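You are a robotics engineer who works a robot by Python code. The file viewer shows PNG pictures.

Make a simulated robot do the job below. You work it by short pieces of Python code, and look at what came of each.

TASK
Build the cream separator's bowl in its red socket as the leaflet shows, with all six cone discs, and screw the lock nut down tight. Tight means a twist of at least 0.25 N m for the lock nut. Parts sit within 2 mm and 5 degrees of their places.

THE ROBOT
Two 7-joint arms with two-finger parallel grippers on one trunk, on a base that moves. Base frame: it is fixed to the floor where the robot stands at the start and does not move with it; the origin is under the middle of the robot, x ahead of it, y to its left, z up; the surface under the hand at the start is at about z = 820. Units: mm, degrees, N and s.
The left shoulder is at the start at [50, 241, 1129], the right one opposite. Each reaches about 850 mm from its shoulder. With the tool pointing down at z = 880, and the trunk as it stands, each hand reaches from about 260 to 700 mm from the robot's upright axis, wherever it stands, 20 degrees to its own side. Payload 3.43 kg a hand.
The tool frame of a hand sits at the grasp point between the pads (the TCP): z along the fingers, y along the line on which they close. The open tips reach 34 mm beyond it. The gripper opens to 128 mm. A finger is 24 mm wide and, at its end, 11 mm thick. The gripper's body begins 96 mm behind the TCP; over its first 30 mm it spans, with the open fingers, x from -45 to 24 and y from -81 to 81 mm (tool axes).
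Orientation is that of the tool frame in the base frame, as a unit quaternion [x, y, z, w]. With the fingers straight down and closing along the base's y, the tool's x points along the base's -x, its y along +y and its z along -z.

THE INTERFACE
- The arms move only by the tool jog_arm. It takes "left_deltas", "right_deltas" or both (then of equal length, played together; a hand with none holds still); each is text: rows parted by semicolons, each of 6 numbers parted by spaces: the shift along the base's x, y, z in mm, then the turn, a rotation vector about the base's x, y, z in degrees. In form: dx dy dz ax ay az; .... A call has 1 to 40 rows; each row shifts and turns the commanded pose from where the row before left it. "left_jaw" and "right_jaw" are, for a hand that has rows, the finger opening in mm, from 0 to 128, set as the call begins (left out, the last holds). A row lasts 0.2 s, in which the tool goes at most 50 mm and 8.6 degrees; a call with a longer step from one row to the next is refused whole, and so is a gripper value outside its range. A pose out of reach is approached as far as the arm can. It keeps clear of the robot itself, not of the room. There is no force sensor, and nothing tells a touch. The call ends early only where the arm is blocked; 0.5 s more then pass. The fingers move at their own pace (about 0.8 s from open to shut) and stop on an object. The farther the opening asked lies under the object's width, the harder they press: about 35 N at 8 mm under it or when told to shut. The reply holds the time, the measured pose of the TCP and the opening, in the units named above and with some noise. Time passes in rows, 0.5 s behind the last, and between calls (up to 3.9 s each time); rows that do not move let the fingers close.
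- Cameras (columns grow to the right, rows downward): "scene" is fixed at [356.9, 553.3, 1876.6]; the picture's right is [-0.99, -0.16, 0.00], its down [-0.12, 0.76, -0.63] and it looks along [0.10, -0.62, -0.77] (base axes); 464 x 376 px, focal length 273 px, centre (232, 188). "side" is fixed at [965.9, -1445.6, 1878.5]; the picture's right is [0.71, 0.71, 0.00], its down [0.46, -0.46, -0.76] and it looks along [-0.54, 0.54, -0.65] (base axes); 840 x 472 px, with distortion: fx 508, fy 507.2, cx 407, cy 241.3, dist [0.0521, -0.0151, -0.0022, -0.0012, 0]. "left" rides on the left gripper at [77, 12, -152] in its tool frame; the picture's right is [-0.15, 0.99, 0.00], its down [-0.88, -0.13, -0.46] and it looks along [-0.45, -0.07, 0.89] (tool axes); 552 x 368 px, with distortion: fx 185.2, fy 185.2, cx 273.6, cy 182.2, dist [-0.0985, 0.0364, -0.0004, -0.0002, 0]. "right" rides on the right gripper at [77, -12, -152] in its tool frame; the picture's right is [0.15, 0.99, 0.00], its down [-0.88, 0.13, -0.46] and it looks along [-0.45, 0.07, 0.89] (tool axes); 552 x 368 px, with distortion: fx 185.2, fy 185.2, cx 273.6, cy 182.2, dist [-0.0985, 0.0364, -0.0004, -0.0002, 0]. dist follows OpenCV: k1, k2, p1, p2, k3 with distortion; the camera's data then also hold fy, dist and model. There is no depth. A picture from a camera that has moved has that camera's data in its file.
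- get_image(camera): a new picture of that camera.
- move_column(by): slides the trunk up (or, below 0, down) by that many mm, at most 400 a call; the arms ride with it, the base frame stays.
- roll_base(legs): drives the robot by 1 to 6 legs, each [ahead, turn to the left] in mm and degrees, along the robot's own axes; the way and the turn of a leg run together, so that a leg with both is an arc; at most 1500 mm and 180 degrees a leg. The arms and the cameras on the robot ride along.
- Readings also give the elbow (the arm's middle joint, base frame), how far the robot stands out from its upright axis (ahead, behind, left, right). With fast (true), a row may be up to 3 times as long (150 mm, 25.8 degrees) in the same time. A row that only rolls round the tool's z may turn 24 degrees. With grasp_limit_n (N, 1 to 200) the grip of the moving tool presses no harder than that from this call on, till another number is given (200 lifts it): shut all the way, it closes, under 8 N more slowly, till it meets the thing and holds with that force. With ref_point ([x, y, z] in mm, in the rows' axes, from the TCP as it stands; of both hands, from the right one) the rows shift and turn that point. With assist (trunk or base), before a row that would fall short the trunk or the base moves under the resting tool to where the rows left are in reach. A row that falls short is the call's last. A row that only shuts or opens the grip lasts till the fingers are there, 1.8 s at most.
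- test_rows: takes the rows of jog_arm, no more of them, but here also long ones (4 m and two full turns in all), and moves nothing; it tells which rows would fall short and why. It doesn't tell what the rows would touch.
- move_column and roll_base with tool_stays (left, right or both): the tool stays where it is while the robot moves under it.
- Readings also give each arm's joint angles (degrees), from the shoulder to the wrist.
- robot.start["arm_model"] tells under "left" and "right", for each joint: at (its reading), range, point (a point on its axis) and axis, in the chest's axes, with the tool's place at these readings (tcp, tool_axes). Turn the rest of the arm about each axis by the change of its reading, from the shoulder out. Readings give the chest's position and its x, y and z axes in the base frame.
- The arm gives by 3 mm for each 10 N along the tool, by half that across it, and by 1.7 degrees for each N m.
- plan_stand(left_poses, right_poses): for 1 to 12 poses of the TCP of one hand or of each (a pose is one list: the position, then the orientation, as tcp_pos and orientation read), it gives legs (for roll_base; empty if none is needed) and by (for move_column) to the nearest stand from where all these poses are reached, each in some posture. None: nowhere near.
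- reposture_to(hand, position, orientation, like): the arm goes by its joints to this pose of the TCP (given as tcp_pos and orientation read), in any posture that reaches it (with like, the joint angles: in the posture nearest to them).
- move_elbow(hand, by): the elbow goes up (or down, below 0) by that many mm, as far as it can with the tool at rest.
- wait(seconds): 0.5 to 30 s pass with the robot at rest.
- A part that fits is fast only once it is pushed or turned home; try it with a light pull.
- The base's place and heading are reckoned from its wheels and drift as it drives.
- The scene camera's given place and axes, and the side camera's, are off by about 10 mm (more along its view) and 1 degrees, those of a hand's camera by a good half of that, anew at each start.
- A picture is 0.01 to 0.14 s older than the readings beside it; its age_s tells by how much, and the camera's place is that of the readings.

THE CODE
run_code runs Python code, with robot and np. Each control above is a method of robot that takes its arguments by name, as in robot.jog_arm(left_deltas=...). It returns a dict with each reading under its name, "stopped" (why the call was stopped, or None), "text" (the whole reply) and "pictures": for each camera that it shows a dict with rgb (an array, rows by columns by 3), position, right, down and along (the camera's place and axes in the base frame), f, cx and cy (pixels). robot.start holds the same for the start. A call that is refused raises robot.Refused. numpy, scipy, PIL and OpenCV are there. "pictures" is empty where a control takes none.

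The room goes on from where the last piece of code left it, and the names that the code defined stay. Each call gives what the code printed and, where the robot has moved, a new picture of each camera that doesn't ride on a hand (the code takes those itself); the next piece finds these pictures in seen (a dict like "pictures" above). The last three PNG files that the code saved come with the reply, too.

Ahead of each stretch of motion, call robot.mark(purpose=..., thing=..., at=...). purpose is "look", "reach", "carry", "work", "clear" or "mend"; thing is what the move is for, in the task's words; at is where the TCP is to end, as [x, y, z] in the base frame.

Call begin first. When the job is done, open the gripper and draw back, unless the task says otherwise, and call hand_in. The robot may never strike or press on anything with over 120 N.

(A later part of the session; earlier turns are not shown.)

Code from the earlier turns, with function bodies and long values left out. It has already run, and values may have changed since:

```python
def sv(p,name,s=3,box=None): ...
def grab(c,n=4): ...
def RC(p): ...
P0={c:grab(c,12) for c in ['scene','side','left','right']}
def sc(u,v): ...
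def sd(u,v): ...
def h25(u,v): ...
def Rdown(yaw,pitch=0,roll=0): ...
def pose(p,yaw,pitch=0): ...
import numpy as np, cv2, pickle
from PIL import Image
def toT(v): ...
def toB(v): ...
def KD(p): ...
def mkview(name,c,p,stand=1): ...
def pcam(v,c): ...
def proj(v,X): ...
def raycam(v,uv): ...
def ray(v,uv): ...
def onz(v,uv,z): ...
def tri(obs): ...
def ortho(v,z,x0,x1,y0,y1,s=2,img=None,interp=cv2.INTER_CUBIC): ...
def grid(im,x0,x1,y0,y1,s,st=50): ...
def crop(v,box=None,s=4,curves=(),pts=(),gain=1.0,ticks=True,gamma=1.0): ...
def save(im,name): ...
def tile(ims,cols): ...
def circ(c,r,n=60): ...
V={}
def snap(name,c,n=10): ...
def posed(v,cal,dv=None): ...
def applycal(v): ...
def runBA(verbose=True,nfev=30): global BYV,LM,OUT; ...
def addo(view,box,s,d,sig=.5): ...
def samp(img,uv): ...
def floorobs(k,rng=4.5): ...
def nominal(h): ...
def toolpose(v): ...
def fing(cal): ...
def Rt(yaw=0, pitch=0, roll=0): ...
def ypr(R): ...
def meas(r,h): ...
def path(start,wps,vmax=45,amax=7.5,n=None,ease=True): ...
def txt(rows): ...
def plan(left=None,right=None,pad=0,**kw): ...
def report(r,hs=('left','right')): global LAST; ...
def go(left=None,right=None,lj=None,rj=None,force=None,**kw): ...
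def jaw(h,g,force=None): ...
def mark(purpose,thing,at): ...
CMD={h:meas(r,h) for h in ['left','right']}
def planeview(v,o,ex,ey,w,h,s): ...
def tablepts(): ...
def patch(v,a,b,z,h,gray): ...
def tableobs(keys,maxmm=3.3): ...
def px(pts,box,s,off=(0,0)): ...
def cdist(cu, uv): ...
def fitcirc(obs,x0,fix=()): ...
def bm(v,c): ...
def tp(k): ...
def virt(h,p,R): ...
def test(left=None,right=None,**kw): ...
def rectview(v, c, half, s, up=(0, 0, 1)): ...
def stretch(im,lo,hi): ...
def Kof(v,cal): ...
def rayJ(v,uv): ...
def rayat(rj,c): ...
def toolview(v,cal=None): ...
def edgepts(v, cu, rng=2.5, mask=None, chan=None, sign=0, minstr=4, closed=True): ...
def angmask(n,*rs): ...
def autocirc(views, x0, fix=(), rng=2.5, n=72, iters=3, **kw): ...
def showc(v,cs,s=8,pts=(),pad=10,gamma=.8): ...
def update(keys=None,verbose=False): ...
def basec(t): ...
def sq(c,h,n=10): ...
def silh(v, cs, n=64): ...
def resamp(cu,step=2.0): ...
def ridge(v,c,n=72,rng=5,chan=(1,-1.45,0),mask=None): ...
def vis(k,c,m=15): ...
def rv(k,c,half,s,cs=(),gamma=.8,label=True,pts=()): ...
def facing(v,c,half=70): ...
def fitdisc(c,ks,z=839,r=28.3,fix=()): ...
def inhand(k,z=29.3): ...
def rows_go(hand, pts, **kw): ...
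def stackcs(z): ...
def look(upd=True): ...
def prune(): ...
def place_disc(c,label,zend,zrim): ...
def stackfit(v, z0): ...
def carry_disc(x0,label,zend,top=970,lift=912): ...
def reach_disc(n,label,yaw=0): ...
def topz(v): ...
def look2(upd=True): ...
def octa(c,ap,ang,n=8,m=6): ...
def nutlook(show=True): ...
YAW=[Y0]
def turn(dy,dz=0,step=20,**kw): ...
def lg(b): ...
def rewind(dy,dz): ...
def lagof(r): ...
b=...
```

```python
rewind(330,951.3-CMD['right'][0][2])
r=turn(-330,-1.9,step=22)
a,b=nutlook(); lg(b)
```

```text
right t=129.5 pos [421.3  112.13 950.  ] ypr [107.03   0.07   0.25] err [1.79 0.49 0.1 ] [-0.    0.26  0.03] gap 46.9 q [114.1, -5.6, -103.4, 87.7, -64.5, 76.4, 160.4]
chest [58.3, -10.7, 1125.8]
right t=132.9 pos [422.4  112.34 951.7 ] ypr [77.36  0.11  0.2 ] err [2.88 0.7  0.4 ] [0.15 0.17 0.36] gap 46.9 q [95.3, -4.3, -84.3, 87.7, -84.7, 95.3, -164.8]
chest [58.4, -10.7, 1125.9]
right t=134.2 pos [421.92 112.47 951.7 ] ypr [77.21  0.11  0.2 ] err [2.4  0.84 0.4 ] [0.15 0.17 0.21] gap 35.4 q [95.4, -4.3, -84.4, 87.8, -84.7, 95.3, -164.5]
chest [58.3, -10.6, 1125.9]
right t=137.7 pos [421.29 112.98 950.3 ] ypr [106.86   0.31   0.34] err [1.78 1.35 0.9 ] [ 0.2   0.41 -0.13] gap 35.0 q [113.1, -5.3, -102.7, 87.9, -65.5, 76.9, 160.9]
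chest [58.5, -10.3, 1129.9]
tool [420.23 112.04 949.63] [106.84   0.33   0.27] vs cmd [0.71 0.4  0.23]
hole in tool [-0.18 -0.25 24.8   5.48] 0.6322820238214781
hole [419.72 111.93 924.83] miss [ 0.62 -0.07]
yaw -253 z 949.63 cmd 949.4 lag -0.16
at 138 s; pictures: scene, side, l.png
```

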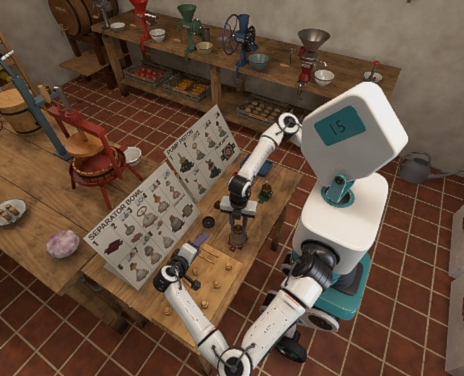

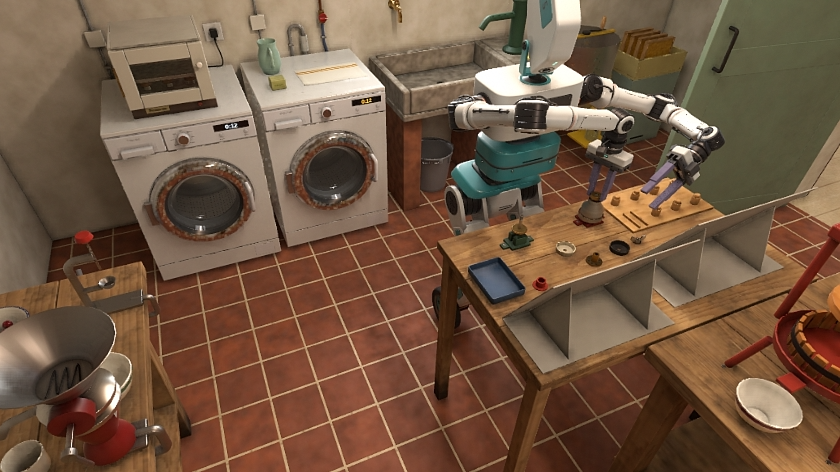

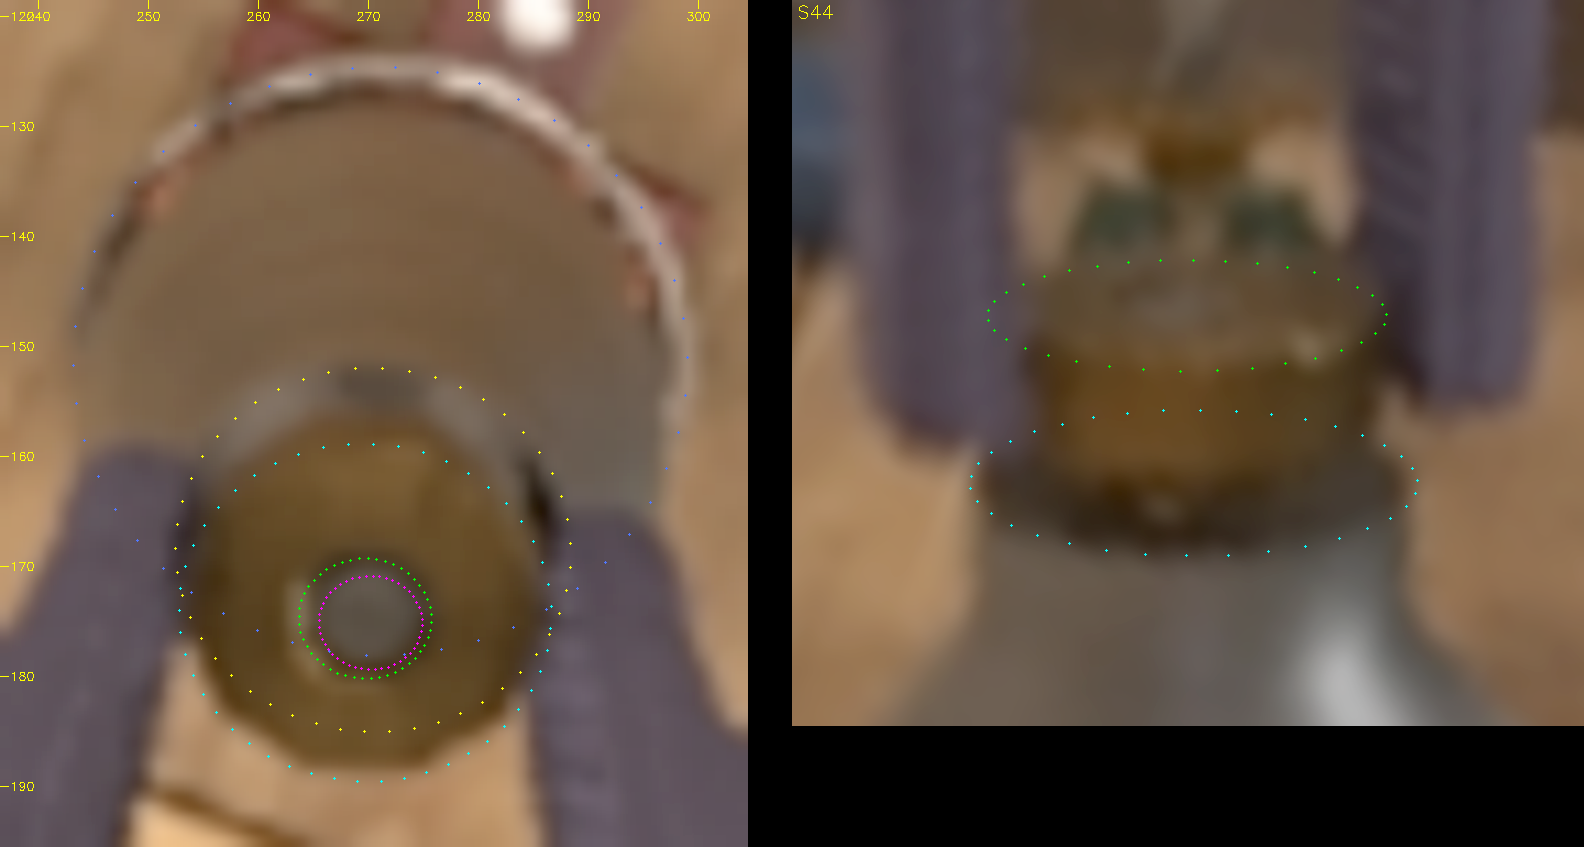

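```python
rewind(302,950.2-CMD['right'][0][2])
for dy,dz in [(-110,-.9),(-100,-.45),(-92,-.45)]:
    r=turn(dy,dz,step=22); a,b=nutlook(); lg(b)
    if lagof(r)>.35 or r['stopped']: break
```

```text
right t=138.4 pos [421.92 111.08 951.6 ] ypr [106.7   -0.08   0.08] err [ 2.4  -0.56  2.2 ] [-0.1   0.05 -0.3 ] gap 47.1 q [113.2, -5.5, -102.8, 87.8, -65.6, 77.2, 161.0]
chest [58.6, -10.4, 1130.0]
right t=141.5 pos [421.61 113.   951.6 ] ypr [49.13  0.17  0.19] err [2.09 1.36 1.4 ] [0.25 0.04 0.13] gap 47.1 q [95.8, -4.1, -85.2, 88.1, -84.3, 94.4, -136.5]
chest [58.6, -10.4, 1130.0]
right t=143.0 pos [421.64 112.9  951.4 ] ypr [49.02  0.17  0.19] err [2.13 1.27 1.2 ] [0.25 0.04 0.02] gap 33.3 q [95.8, -4.1, -85.3, 88.1, -84.3, 94.3, -136.5]
chest [58.6, -10.4, 1130.0]
right t=144.5 pos [420.89 110.68 950.5 ] ypr [-60.89   0.16  -0.01] err [ 1.38 -0.95  1.2 ] [-0.15 -0.07  0.11] gap 32.8 q [99.6, -3.9, -89.4, 88.2, -80.5, 90.3, -26.8]
chest [58.6, -10.5, 1130.7]
tool [419.26 111.2  949.88] [-60.89   0.15  -0.  ] vs cmd [-0.25 -0.43  0.58]
hole in tool [ 0.63  0.16 24.8   4.82] 0.5671307994908243
hole [419.59 111.43 925.08] miss [ 0.49 -0.57]
yaw -61 z 949.88 cmd 949.3000000000001 lag 0.11
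right t=146.0 pos [419.84 112.32 952.  ] ypr [-160.95    0.46    0.12] err [0.32 0.68 3.15] [-0.26  0.39  0.05] gap 32.8 q [104.1, -4.3, -94.1, 87.7, -75.4, 85.8, 72.0]
chest [58.5, -10.5, 1130.7]
tool [419.45 112.1  949.82] [-160.96    0.42    0.14] vs cmd [-0.06  0.47  0.97]
hole in tool [ 0.44  0.11 24.8   4.88] 0.1583691990497556
hole [419.52 111.64 925.02] miss [ 0.42 -0.36]
yaw -161 z 949.82 cmd 948.85 lag 0.04
right t=147.3 pos [421.62 112.68 949.5 ] ypr [107.03   0.23   0.41] err [2.11 1.04 1.1 ] [0.1  0.46 0.03] gap 32.8 q [112.1, -5.3, -101.7, 87.5, -66.4, 78.1, 161.0]
chest [59.4, -11.3, 1128.3]
tool [420.15 112.02 949.35] [106.98   0.22   0.44] vs cmd [0.64 0.39 0.95]
hole in tool [-0.26 -0.45 24.8   5.52] 0.6766504475825944
hole [419.59 111.84 924.56] miss [ 0.49 -0.16]
yaw -253 z 949.35 cmd 948.4 lag -0.02
at 147 s; pictures: scene, side, l.png
```

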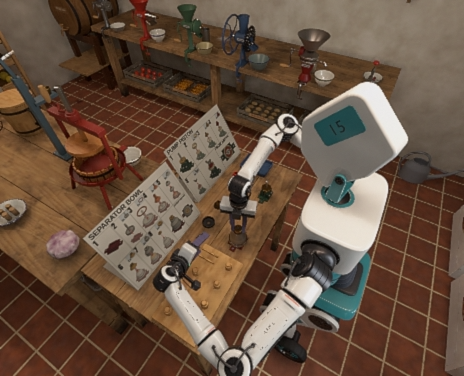

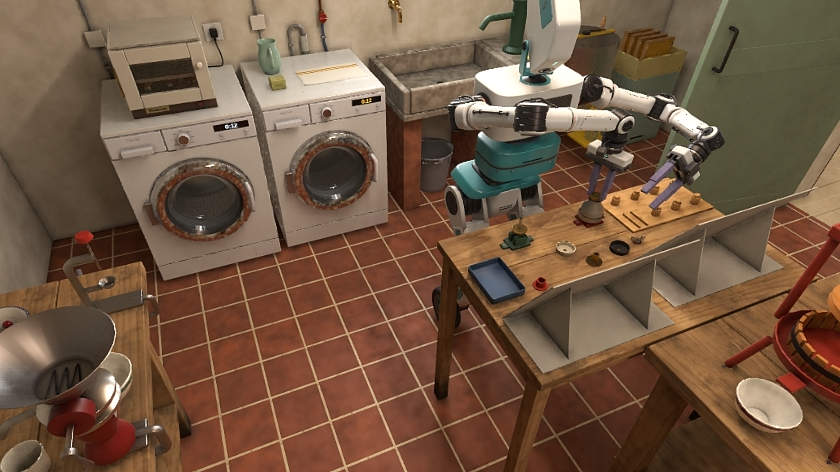

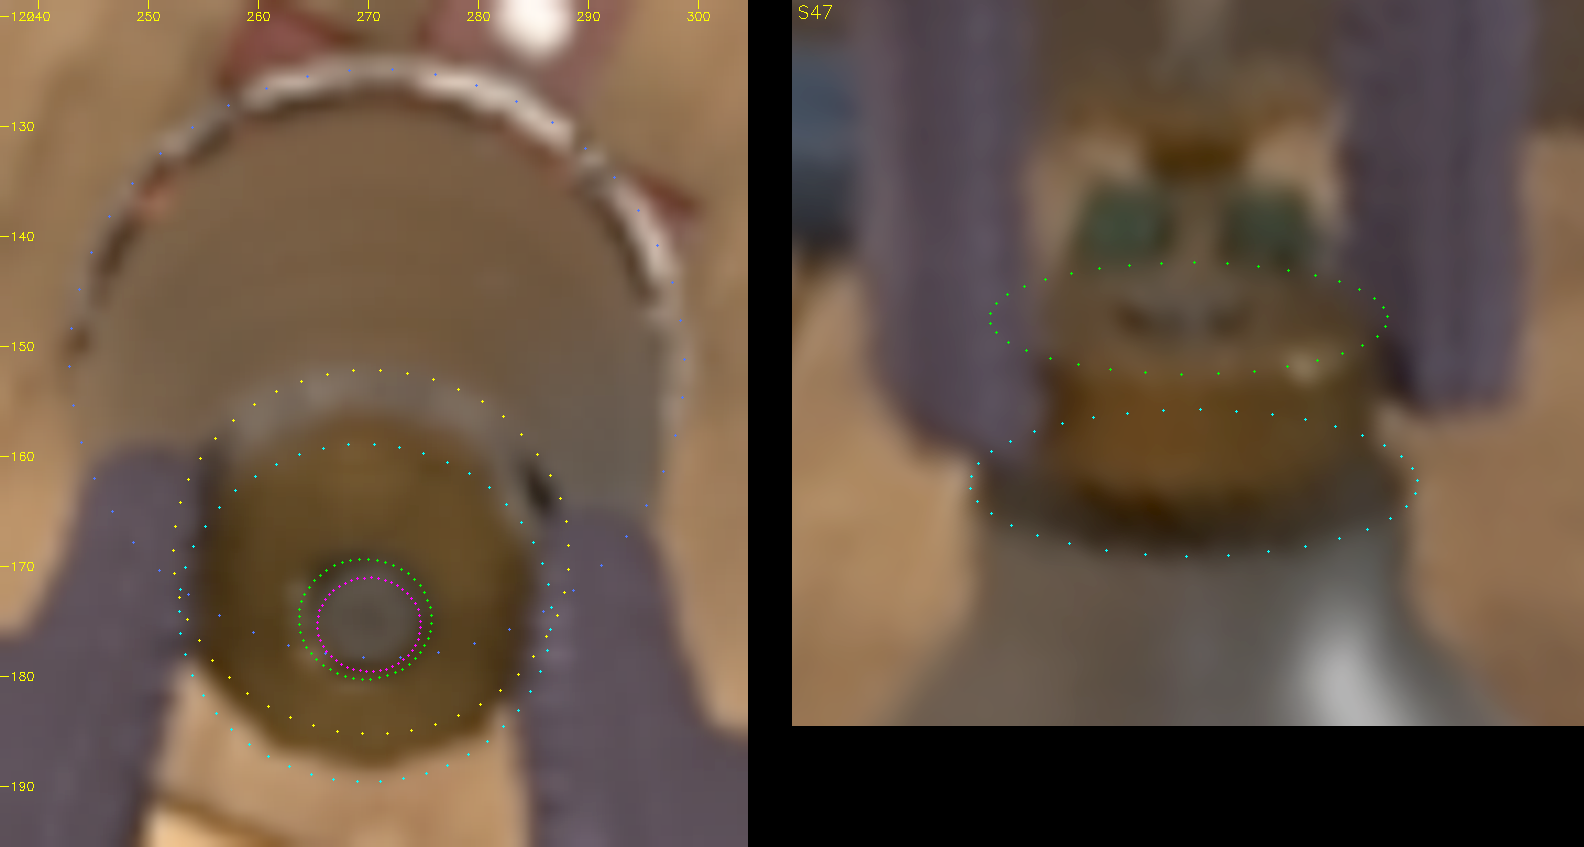

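```python
rewind(315,949.0-CMD['right'][0][2])
for dy,dz in [(-105,-.8),(-105,-.45),(-105,-.45)]:
    r=turn(dy,dz,step=22); a,b=nutlook(); lg(b)
    if lagof(r)>.35 or r['stopped']: break
```

```text
right t=147.9 pos [421.81 112.75 949.6 ] ypr [106.87   0.32   0.01] err [2.3  1.12 1.2 ] [ 0.31  0.11 -0.13] gap 46.8 q [112.3, -5.1, -101.8, 88.1, -66.8, 77.7, 161.5]
chest [59.7, -11.3, 1128.3]
right t=151.2 pos [422.13 112.77 949.2 ] ypr [62.33  0.15  0.07] err [2.61 1.13 0.2 ] [ 0.16 -0.01  0.33] gap 46.8 q [95.3, -4.2, -84.9, 87.8, -84.9, 94.8, -149.8]
chest [59.6, -11.3, 1128.3]
right t=152.5 pos [421.74 112.94 949.3 ] ypr [62.11  0.25  0.03] err [2.22 1.3  0.3 ] [ 0.24 -0.1   0.11] gap 32.8 q [95.3, -4.3, -84.9, 87.9, -84.8, 94.8, -149.4]
chest [59.5, -11.3, 1128.3]
right t=154.0 pos [421.69 111.1  949.3 ] ypr [-43.42   0.12  -0.19] err [ 2.18 -0.53  1.1 ] [-0.22  0.04 -0.42] gap 33.0 q [98.9, -4.1, -88.8, 87.9, -81.2, 91.2, -44.4]
chest [59.1, -11.1, 1129.2]
tool [419.87 111.44 948.7 ] [-43.42   0.19  -0.18] vs cmd [ 0.35 -0.2   0.5 ]
hole in tool [ 0.67  0.13 24.8   4.9 ] 0.5312156922783465
hole [420.07 111.68 923.9 ] miss [ 0.97 -0.32]
yaw -43 z 948.7 cmd 948.2 lag -0.42
right t=155.4 pos [419.96 111.72 948.7 ] ypr [-147.52    0.49    0.3 ] err [0.44 0.08 0.95] [-0.51  0.26  0.48] gap 32.8 q [103.4, -4.5, -93.3, 87.6, -76.1, 86.8, 58.8]
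chest [58.8, -11.0, 1129.3]
tool [418.78 112.25 947.93] [-147.53    0.54    0.27] vs cmd [-0.73  0.62  0.18]
hole in tool [ 0.3   0.18 24.8   4.88] 0.1881710567552907
hole [418.95 111.75 923.13] miss [-0.15 -0.25]
yaw -148 z 947.93 cmd 947.75 lag 0.47
at 155 s; pictures: scene, side, l.png
```

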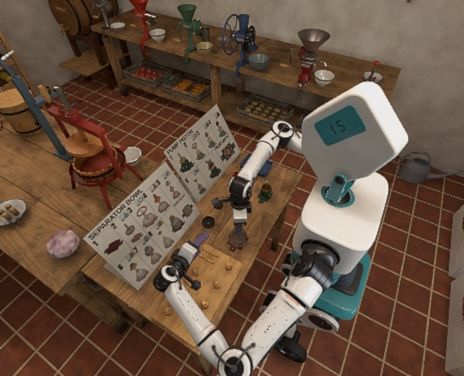

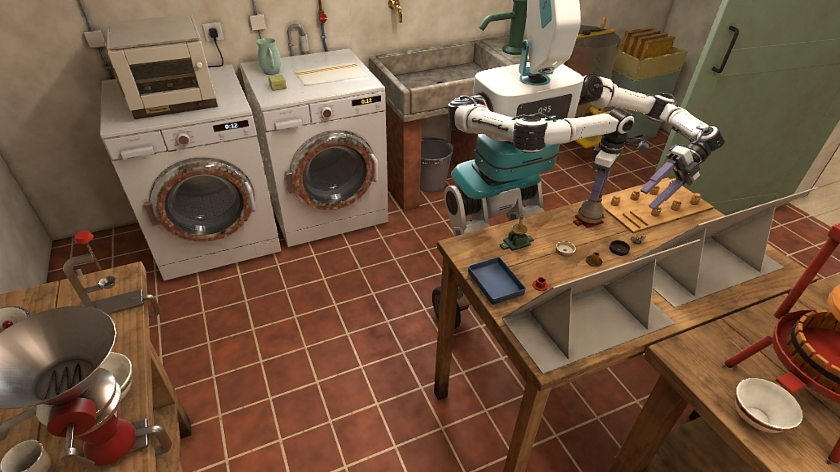

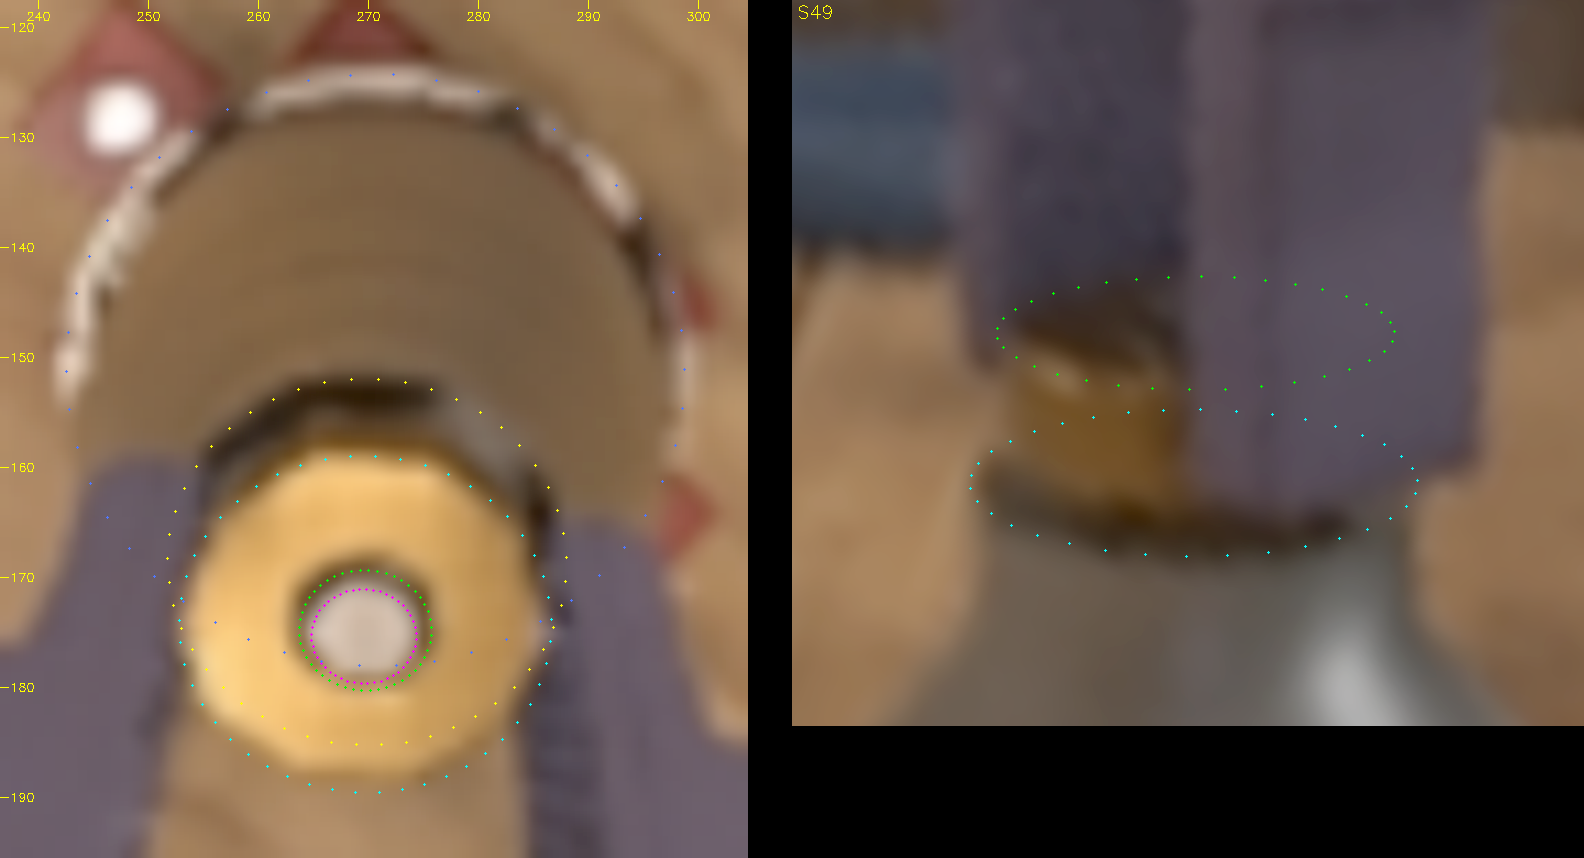

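```python
for dy in [-15,-25]:
    r=turn(dy,0,step=13); print('lag',round(lagof(r),2),'gap',r['right_finger_gap'])
    if lagof(r)>.8 or r['right_finger_gap']>33.6 or r['stopped']: break
a,b=nutlook(); lg(b)
```

```text
right t=156.4 pos [420.93 113.92 948.4 ] ypr [-162.44   -0.01    0.23] err [1.42 2.28 0.65] [-0.22 -0.07  0.56] gap 34.9 q [104.2, -4.4, -94.2, 87.8, -75.6, 85.6, 73.5]
chest [59.2, -10.9, 1129.3]
lag 0.56 gap 34.9
tool [420.39 112.7  947.67] [-162.4     0.05    0.21] vs cmd [ 0.87  1.07 -0.08]
hole in tool [-1.24 -1.04 24.8   6.24] 0.5655663542408974
hole [420.61 112.26 922.87] miss [1.51 0.26]
yaw -163 z 947.67 cmd 947.75 lag 0.6
at 156 s; pictures: scene, side, l.png
```

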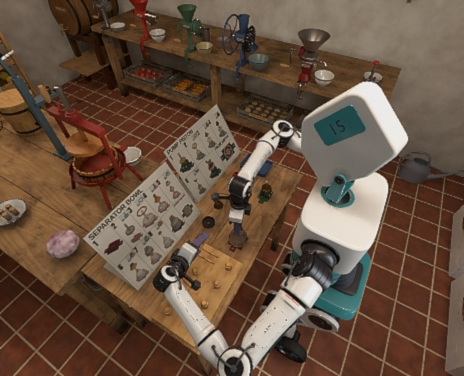

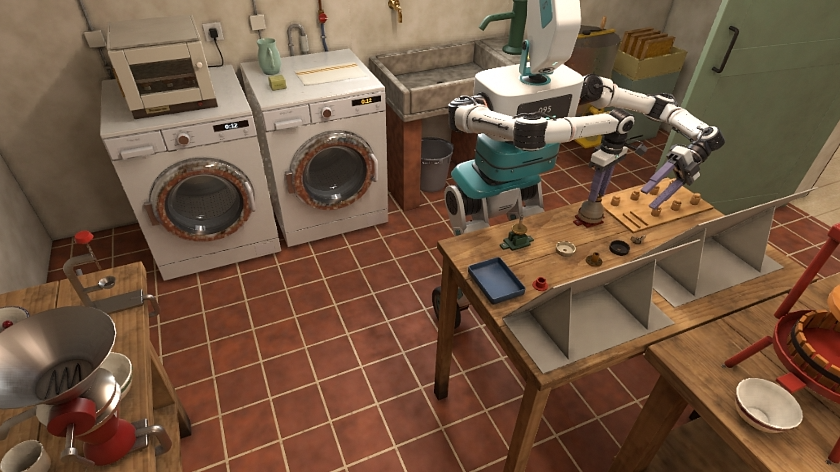

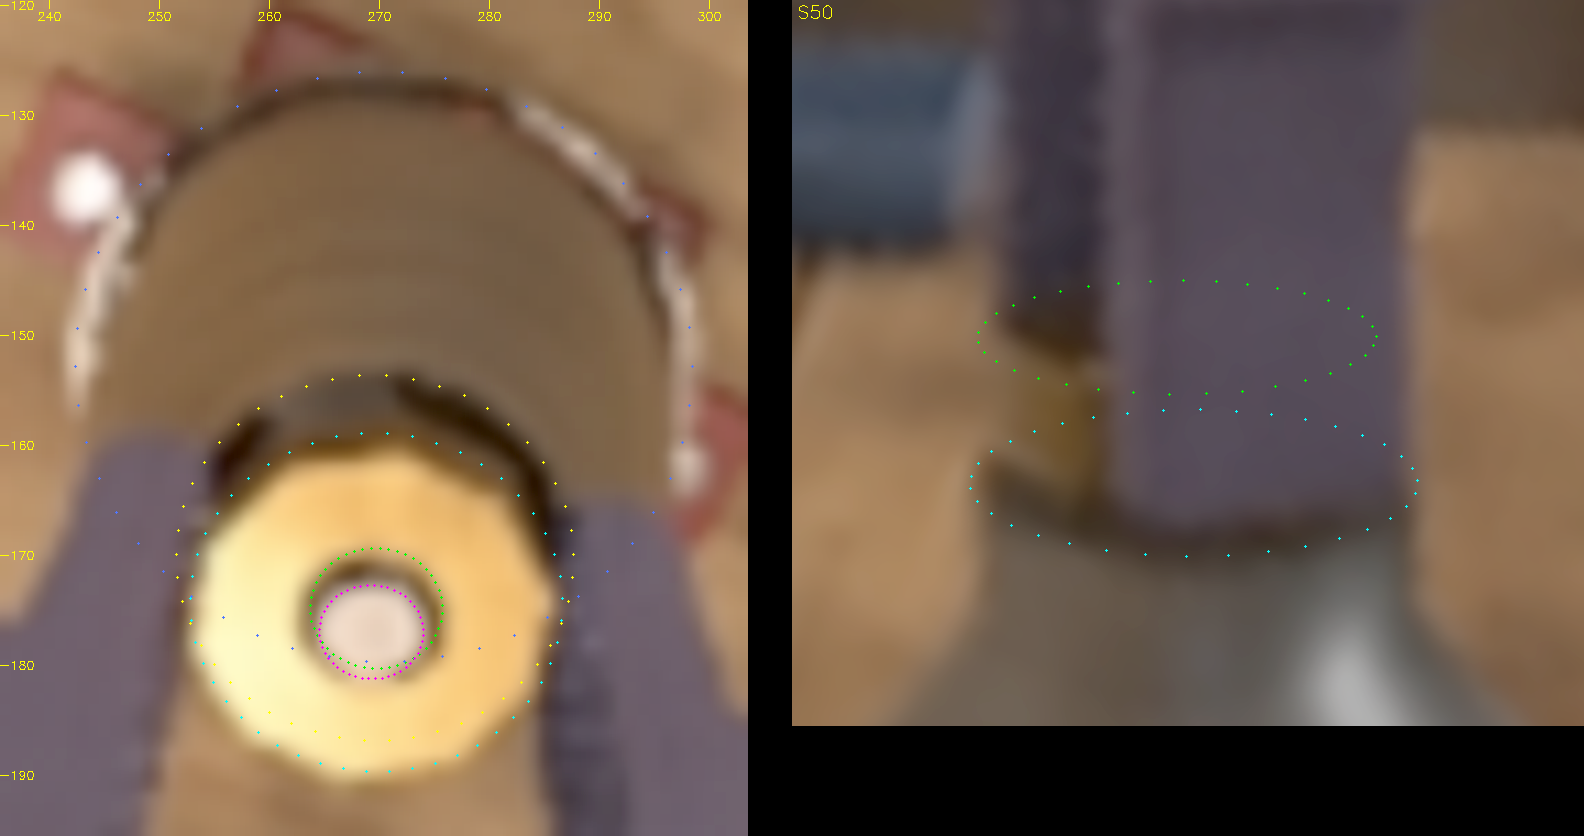

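```python
jaw('right',0,force=35); print('lag',round(lagof(LAST),2))
r=turn(-6,0,step=3); print('lag',round(lagof(r),2),'gap',r['right_finger_gap'])
a,b=nutlook(); lg(b)
```

```text
right t=157.1 pos [420.97 113.82 948.3 ] ypr [-162.55   -0.01    0.23] err [1.46 2.19 0.55] [-0.22 -0.07  0.45] gap 34.6 q [104.2, -4.3, -94.2, 87.8, -75.6, 85.6, 73.6]
chest [59.2, -10.9, 1129.3]
lag 0.45
right t=157.8 pos [420.73 113.62 948.3 ] ypr [-167.83   -0.02    0.23] err [1.21 1.99 0.55] [-0.22 -0.06  1.17] gap 35.1 q [104.5, -4.3, -94.5, 87.9, -75.3, 85.3, 79.0]
chest [59.2, -10.8, 1129.3]
lag 1.17 gap 35.1
tool [420.35 112.32 947.76] [-167.83    0.05    0.16] vs cmd [0.83 0.68 0.01]
hole in tool [-1.53 -1.04 24.8   6.28] 0.5931466550295895
hole [420.52 111.87 922.96] miss [ 1.42 -0.13]
yaw -169 z 947.76 cmd 947.75 lag 1.17
at 158 s; pictures: scene, side, l.png
```

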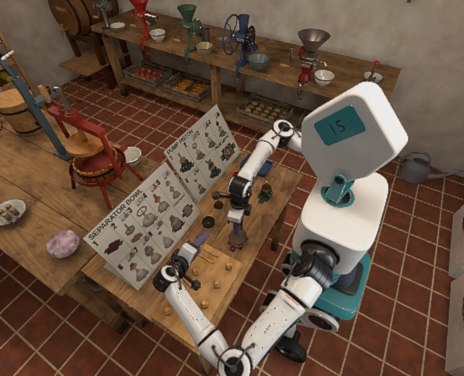

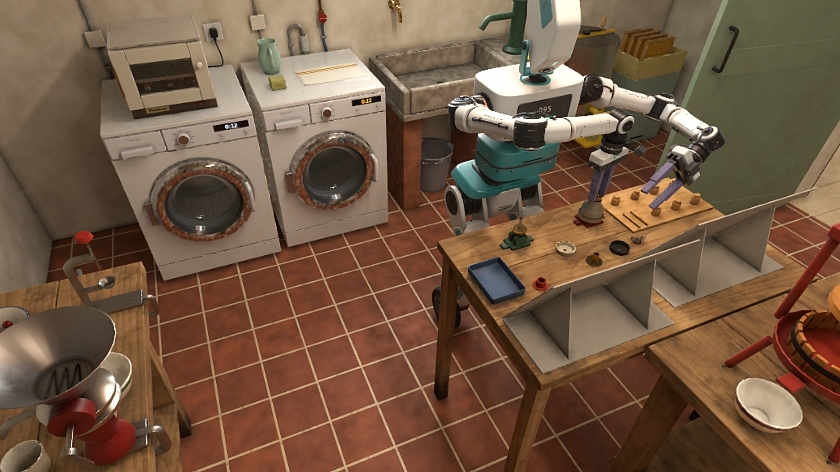

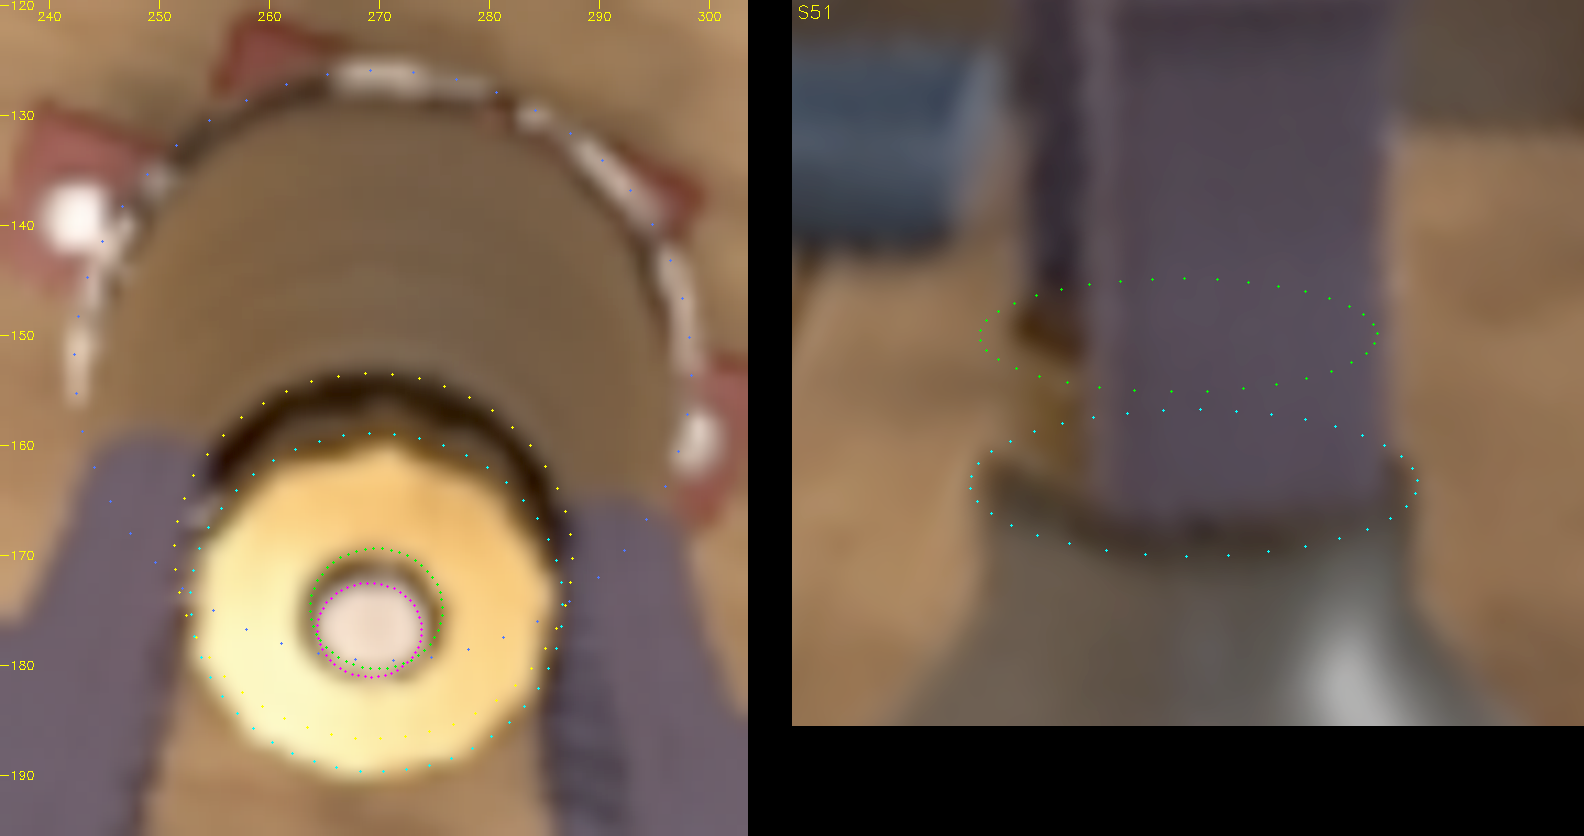

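```python
QT=V[b]
r=turn(3,0,step=1.5,right_jaw=0,grasp_limit_n=12); print('lag',round(lagof(r),2),'gap',r['right_finger_gap'])
a,b=nutlook(); lg(b)
B=(-24,24,-26,26)
save(tile([ortho(toolview(QT),24.8,*B,14),ortho(toolview(V[b]),24.8,*B,14)],2),'r.png')
```

```text
right t=158.5 pos [420.77 112.67 949.3 ] ypr [-166.34    0.11    0.01] err [1.25 1.04 1.55] [-0.03  0.11 -0.34] gap 35.2 q [104.4, -4.1, -94.4, 88.1, -75.5, 85.2, 77.4]
chest [59.2, -10.8, 1129.3]
lag -0.34 gap 35.2
tool [420.41 111.98 947.59] [-166.39   -0.     -0.03] vs cmd [ 0.89  0.34 -0.16]
hole in tool [-1.49 -1.06 24.8   6.26] 0.5438810701991003
hole [420.6  111.62 922.79] miss [ 1.5  -0.38]
yaw -166 z 947.59 cmd 947.75 lag -0.39
at 159 s; pictures: scene, side, l.png, r.png
```

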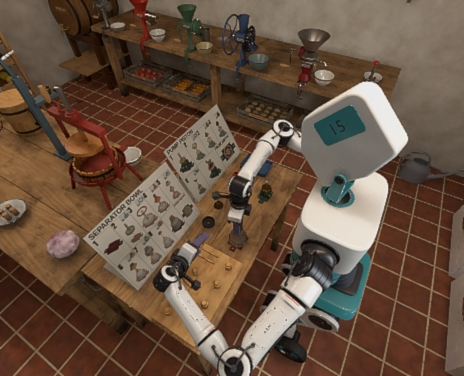

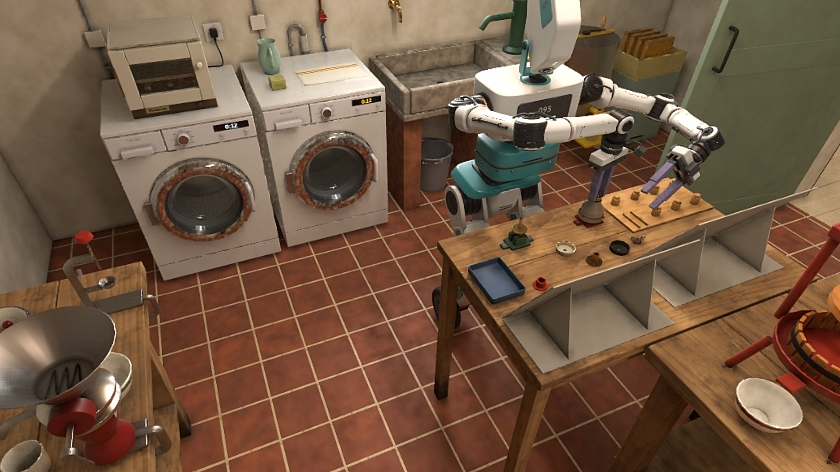

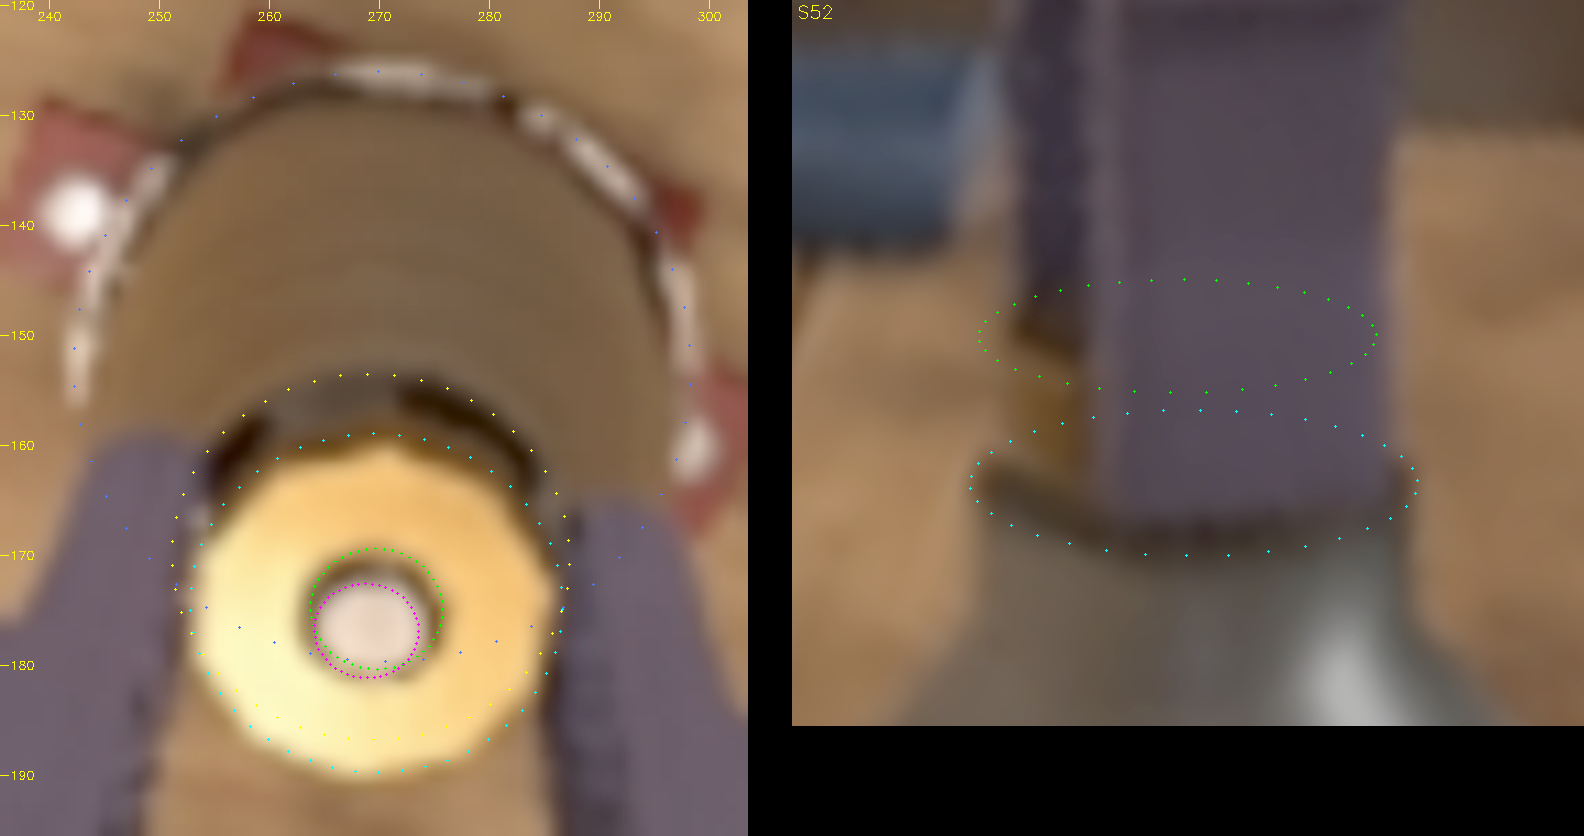

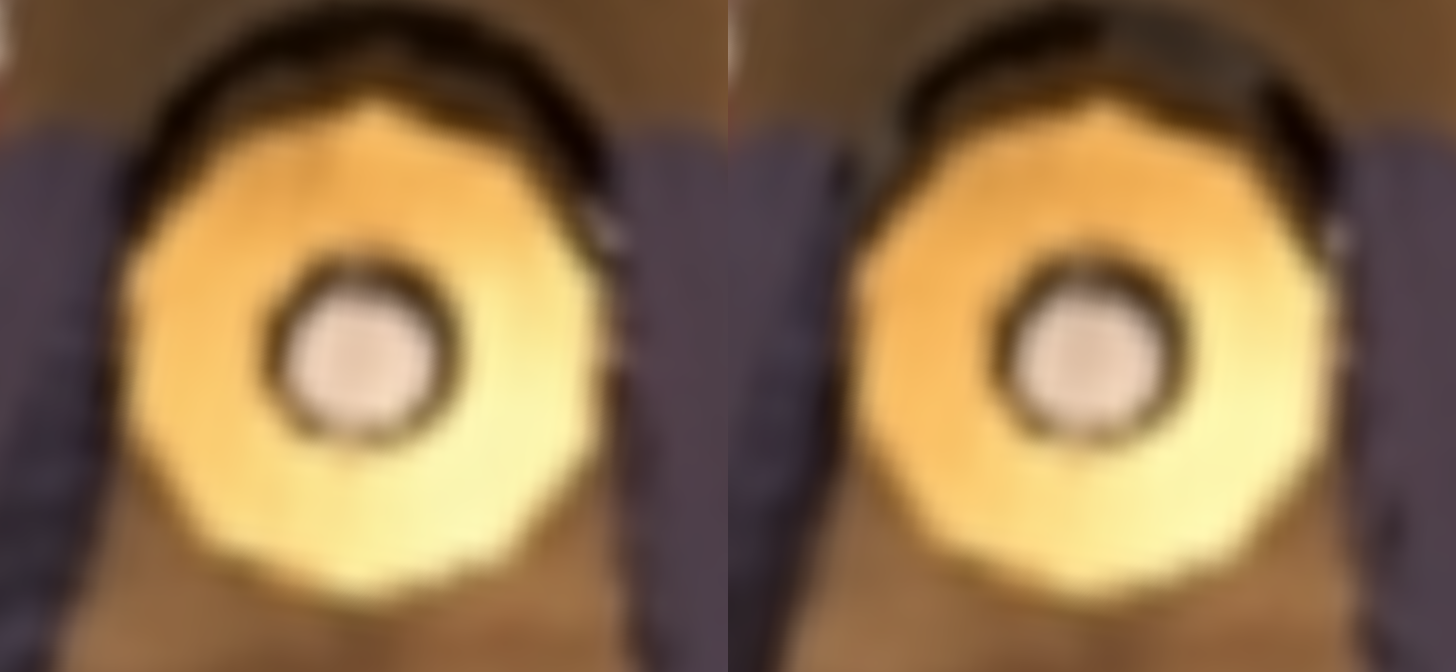

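```python
p=CMD['right'][0]
mark("clear","lock nut",(410,-10,1030))
r=jaw('right',60,force=200); print('lag',round(lagof(r),2))
wr=[((p[0],p[1],990),Rt(YAW[0])),((410,-10,1030),Rt(YAW[0]+25))]
t=test(right=wr)
if 'every row' in t:
    go(right=wr)
    a,b=look2()
    cs=[(419.2,111.9,923,17.5),(419.2,111.9,909,20.5),(419.2,111.9,851,39.7),(419.2,111.9,837,39.7)]
    save(tile([rv(a,(419.6,111.9,875),(55,62),7,gamma=.7),rv(a,(419.6,111.9,875),(55,62),7,cs,gamma=.7)],2),'l.png')
    save(tile([crop(V[b],None,2.6)],1),'r.png')
    PF={c:grab(c,8) for c in ['scene','side']}
    im=[np.array(Image.fromarray(q['side']['rgb']).crop((430,160,730,320)).resize((1350,720),Image.LANCZOS)) for q in (P0,PF)]
    save(tile(im,1),'o1.png')
```

```text
right t=159.5 pos [420.77 112.67 949.3 ] ypr [-166.11   -0.11   -0.01] err [1.25 1.04 1.55] [ 0.03 -0.11 -0.11] gap 60.4 q [104.4, -4.1, -94.3, 88.1, -75.5, 85.2, 77.3]
chest [59.2, -10.8, 1129.3]
lag -0.11
every row is in reach
right t=161.3 pos [ 410.48   -9.53 1029.7 ] ypr [-140.94   -0.23    0.04] err [ 0.48  0.47 -0.3 ] [ 0.11 -0.2   0.06] gap 60.4 q [109.5, 18.4, -85.0, 106.6, -69.1, 95.0, 50.9]
chest [59.2, -9.4, 1129.9]
at 161 s; pictures: scene, side, l.png, r.png, o1.png
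```

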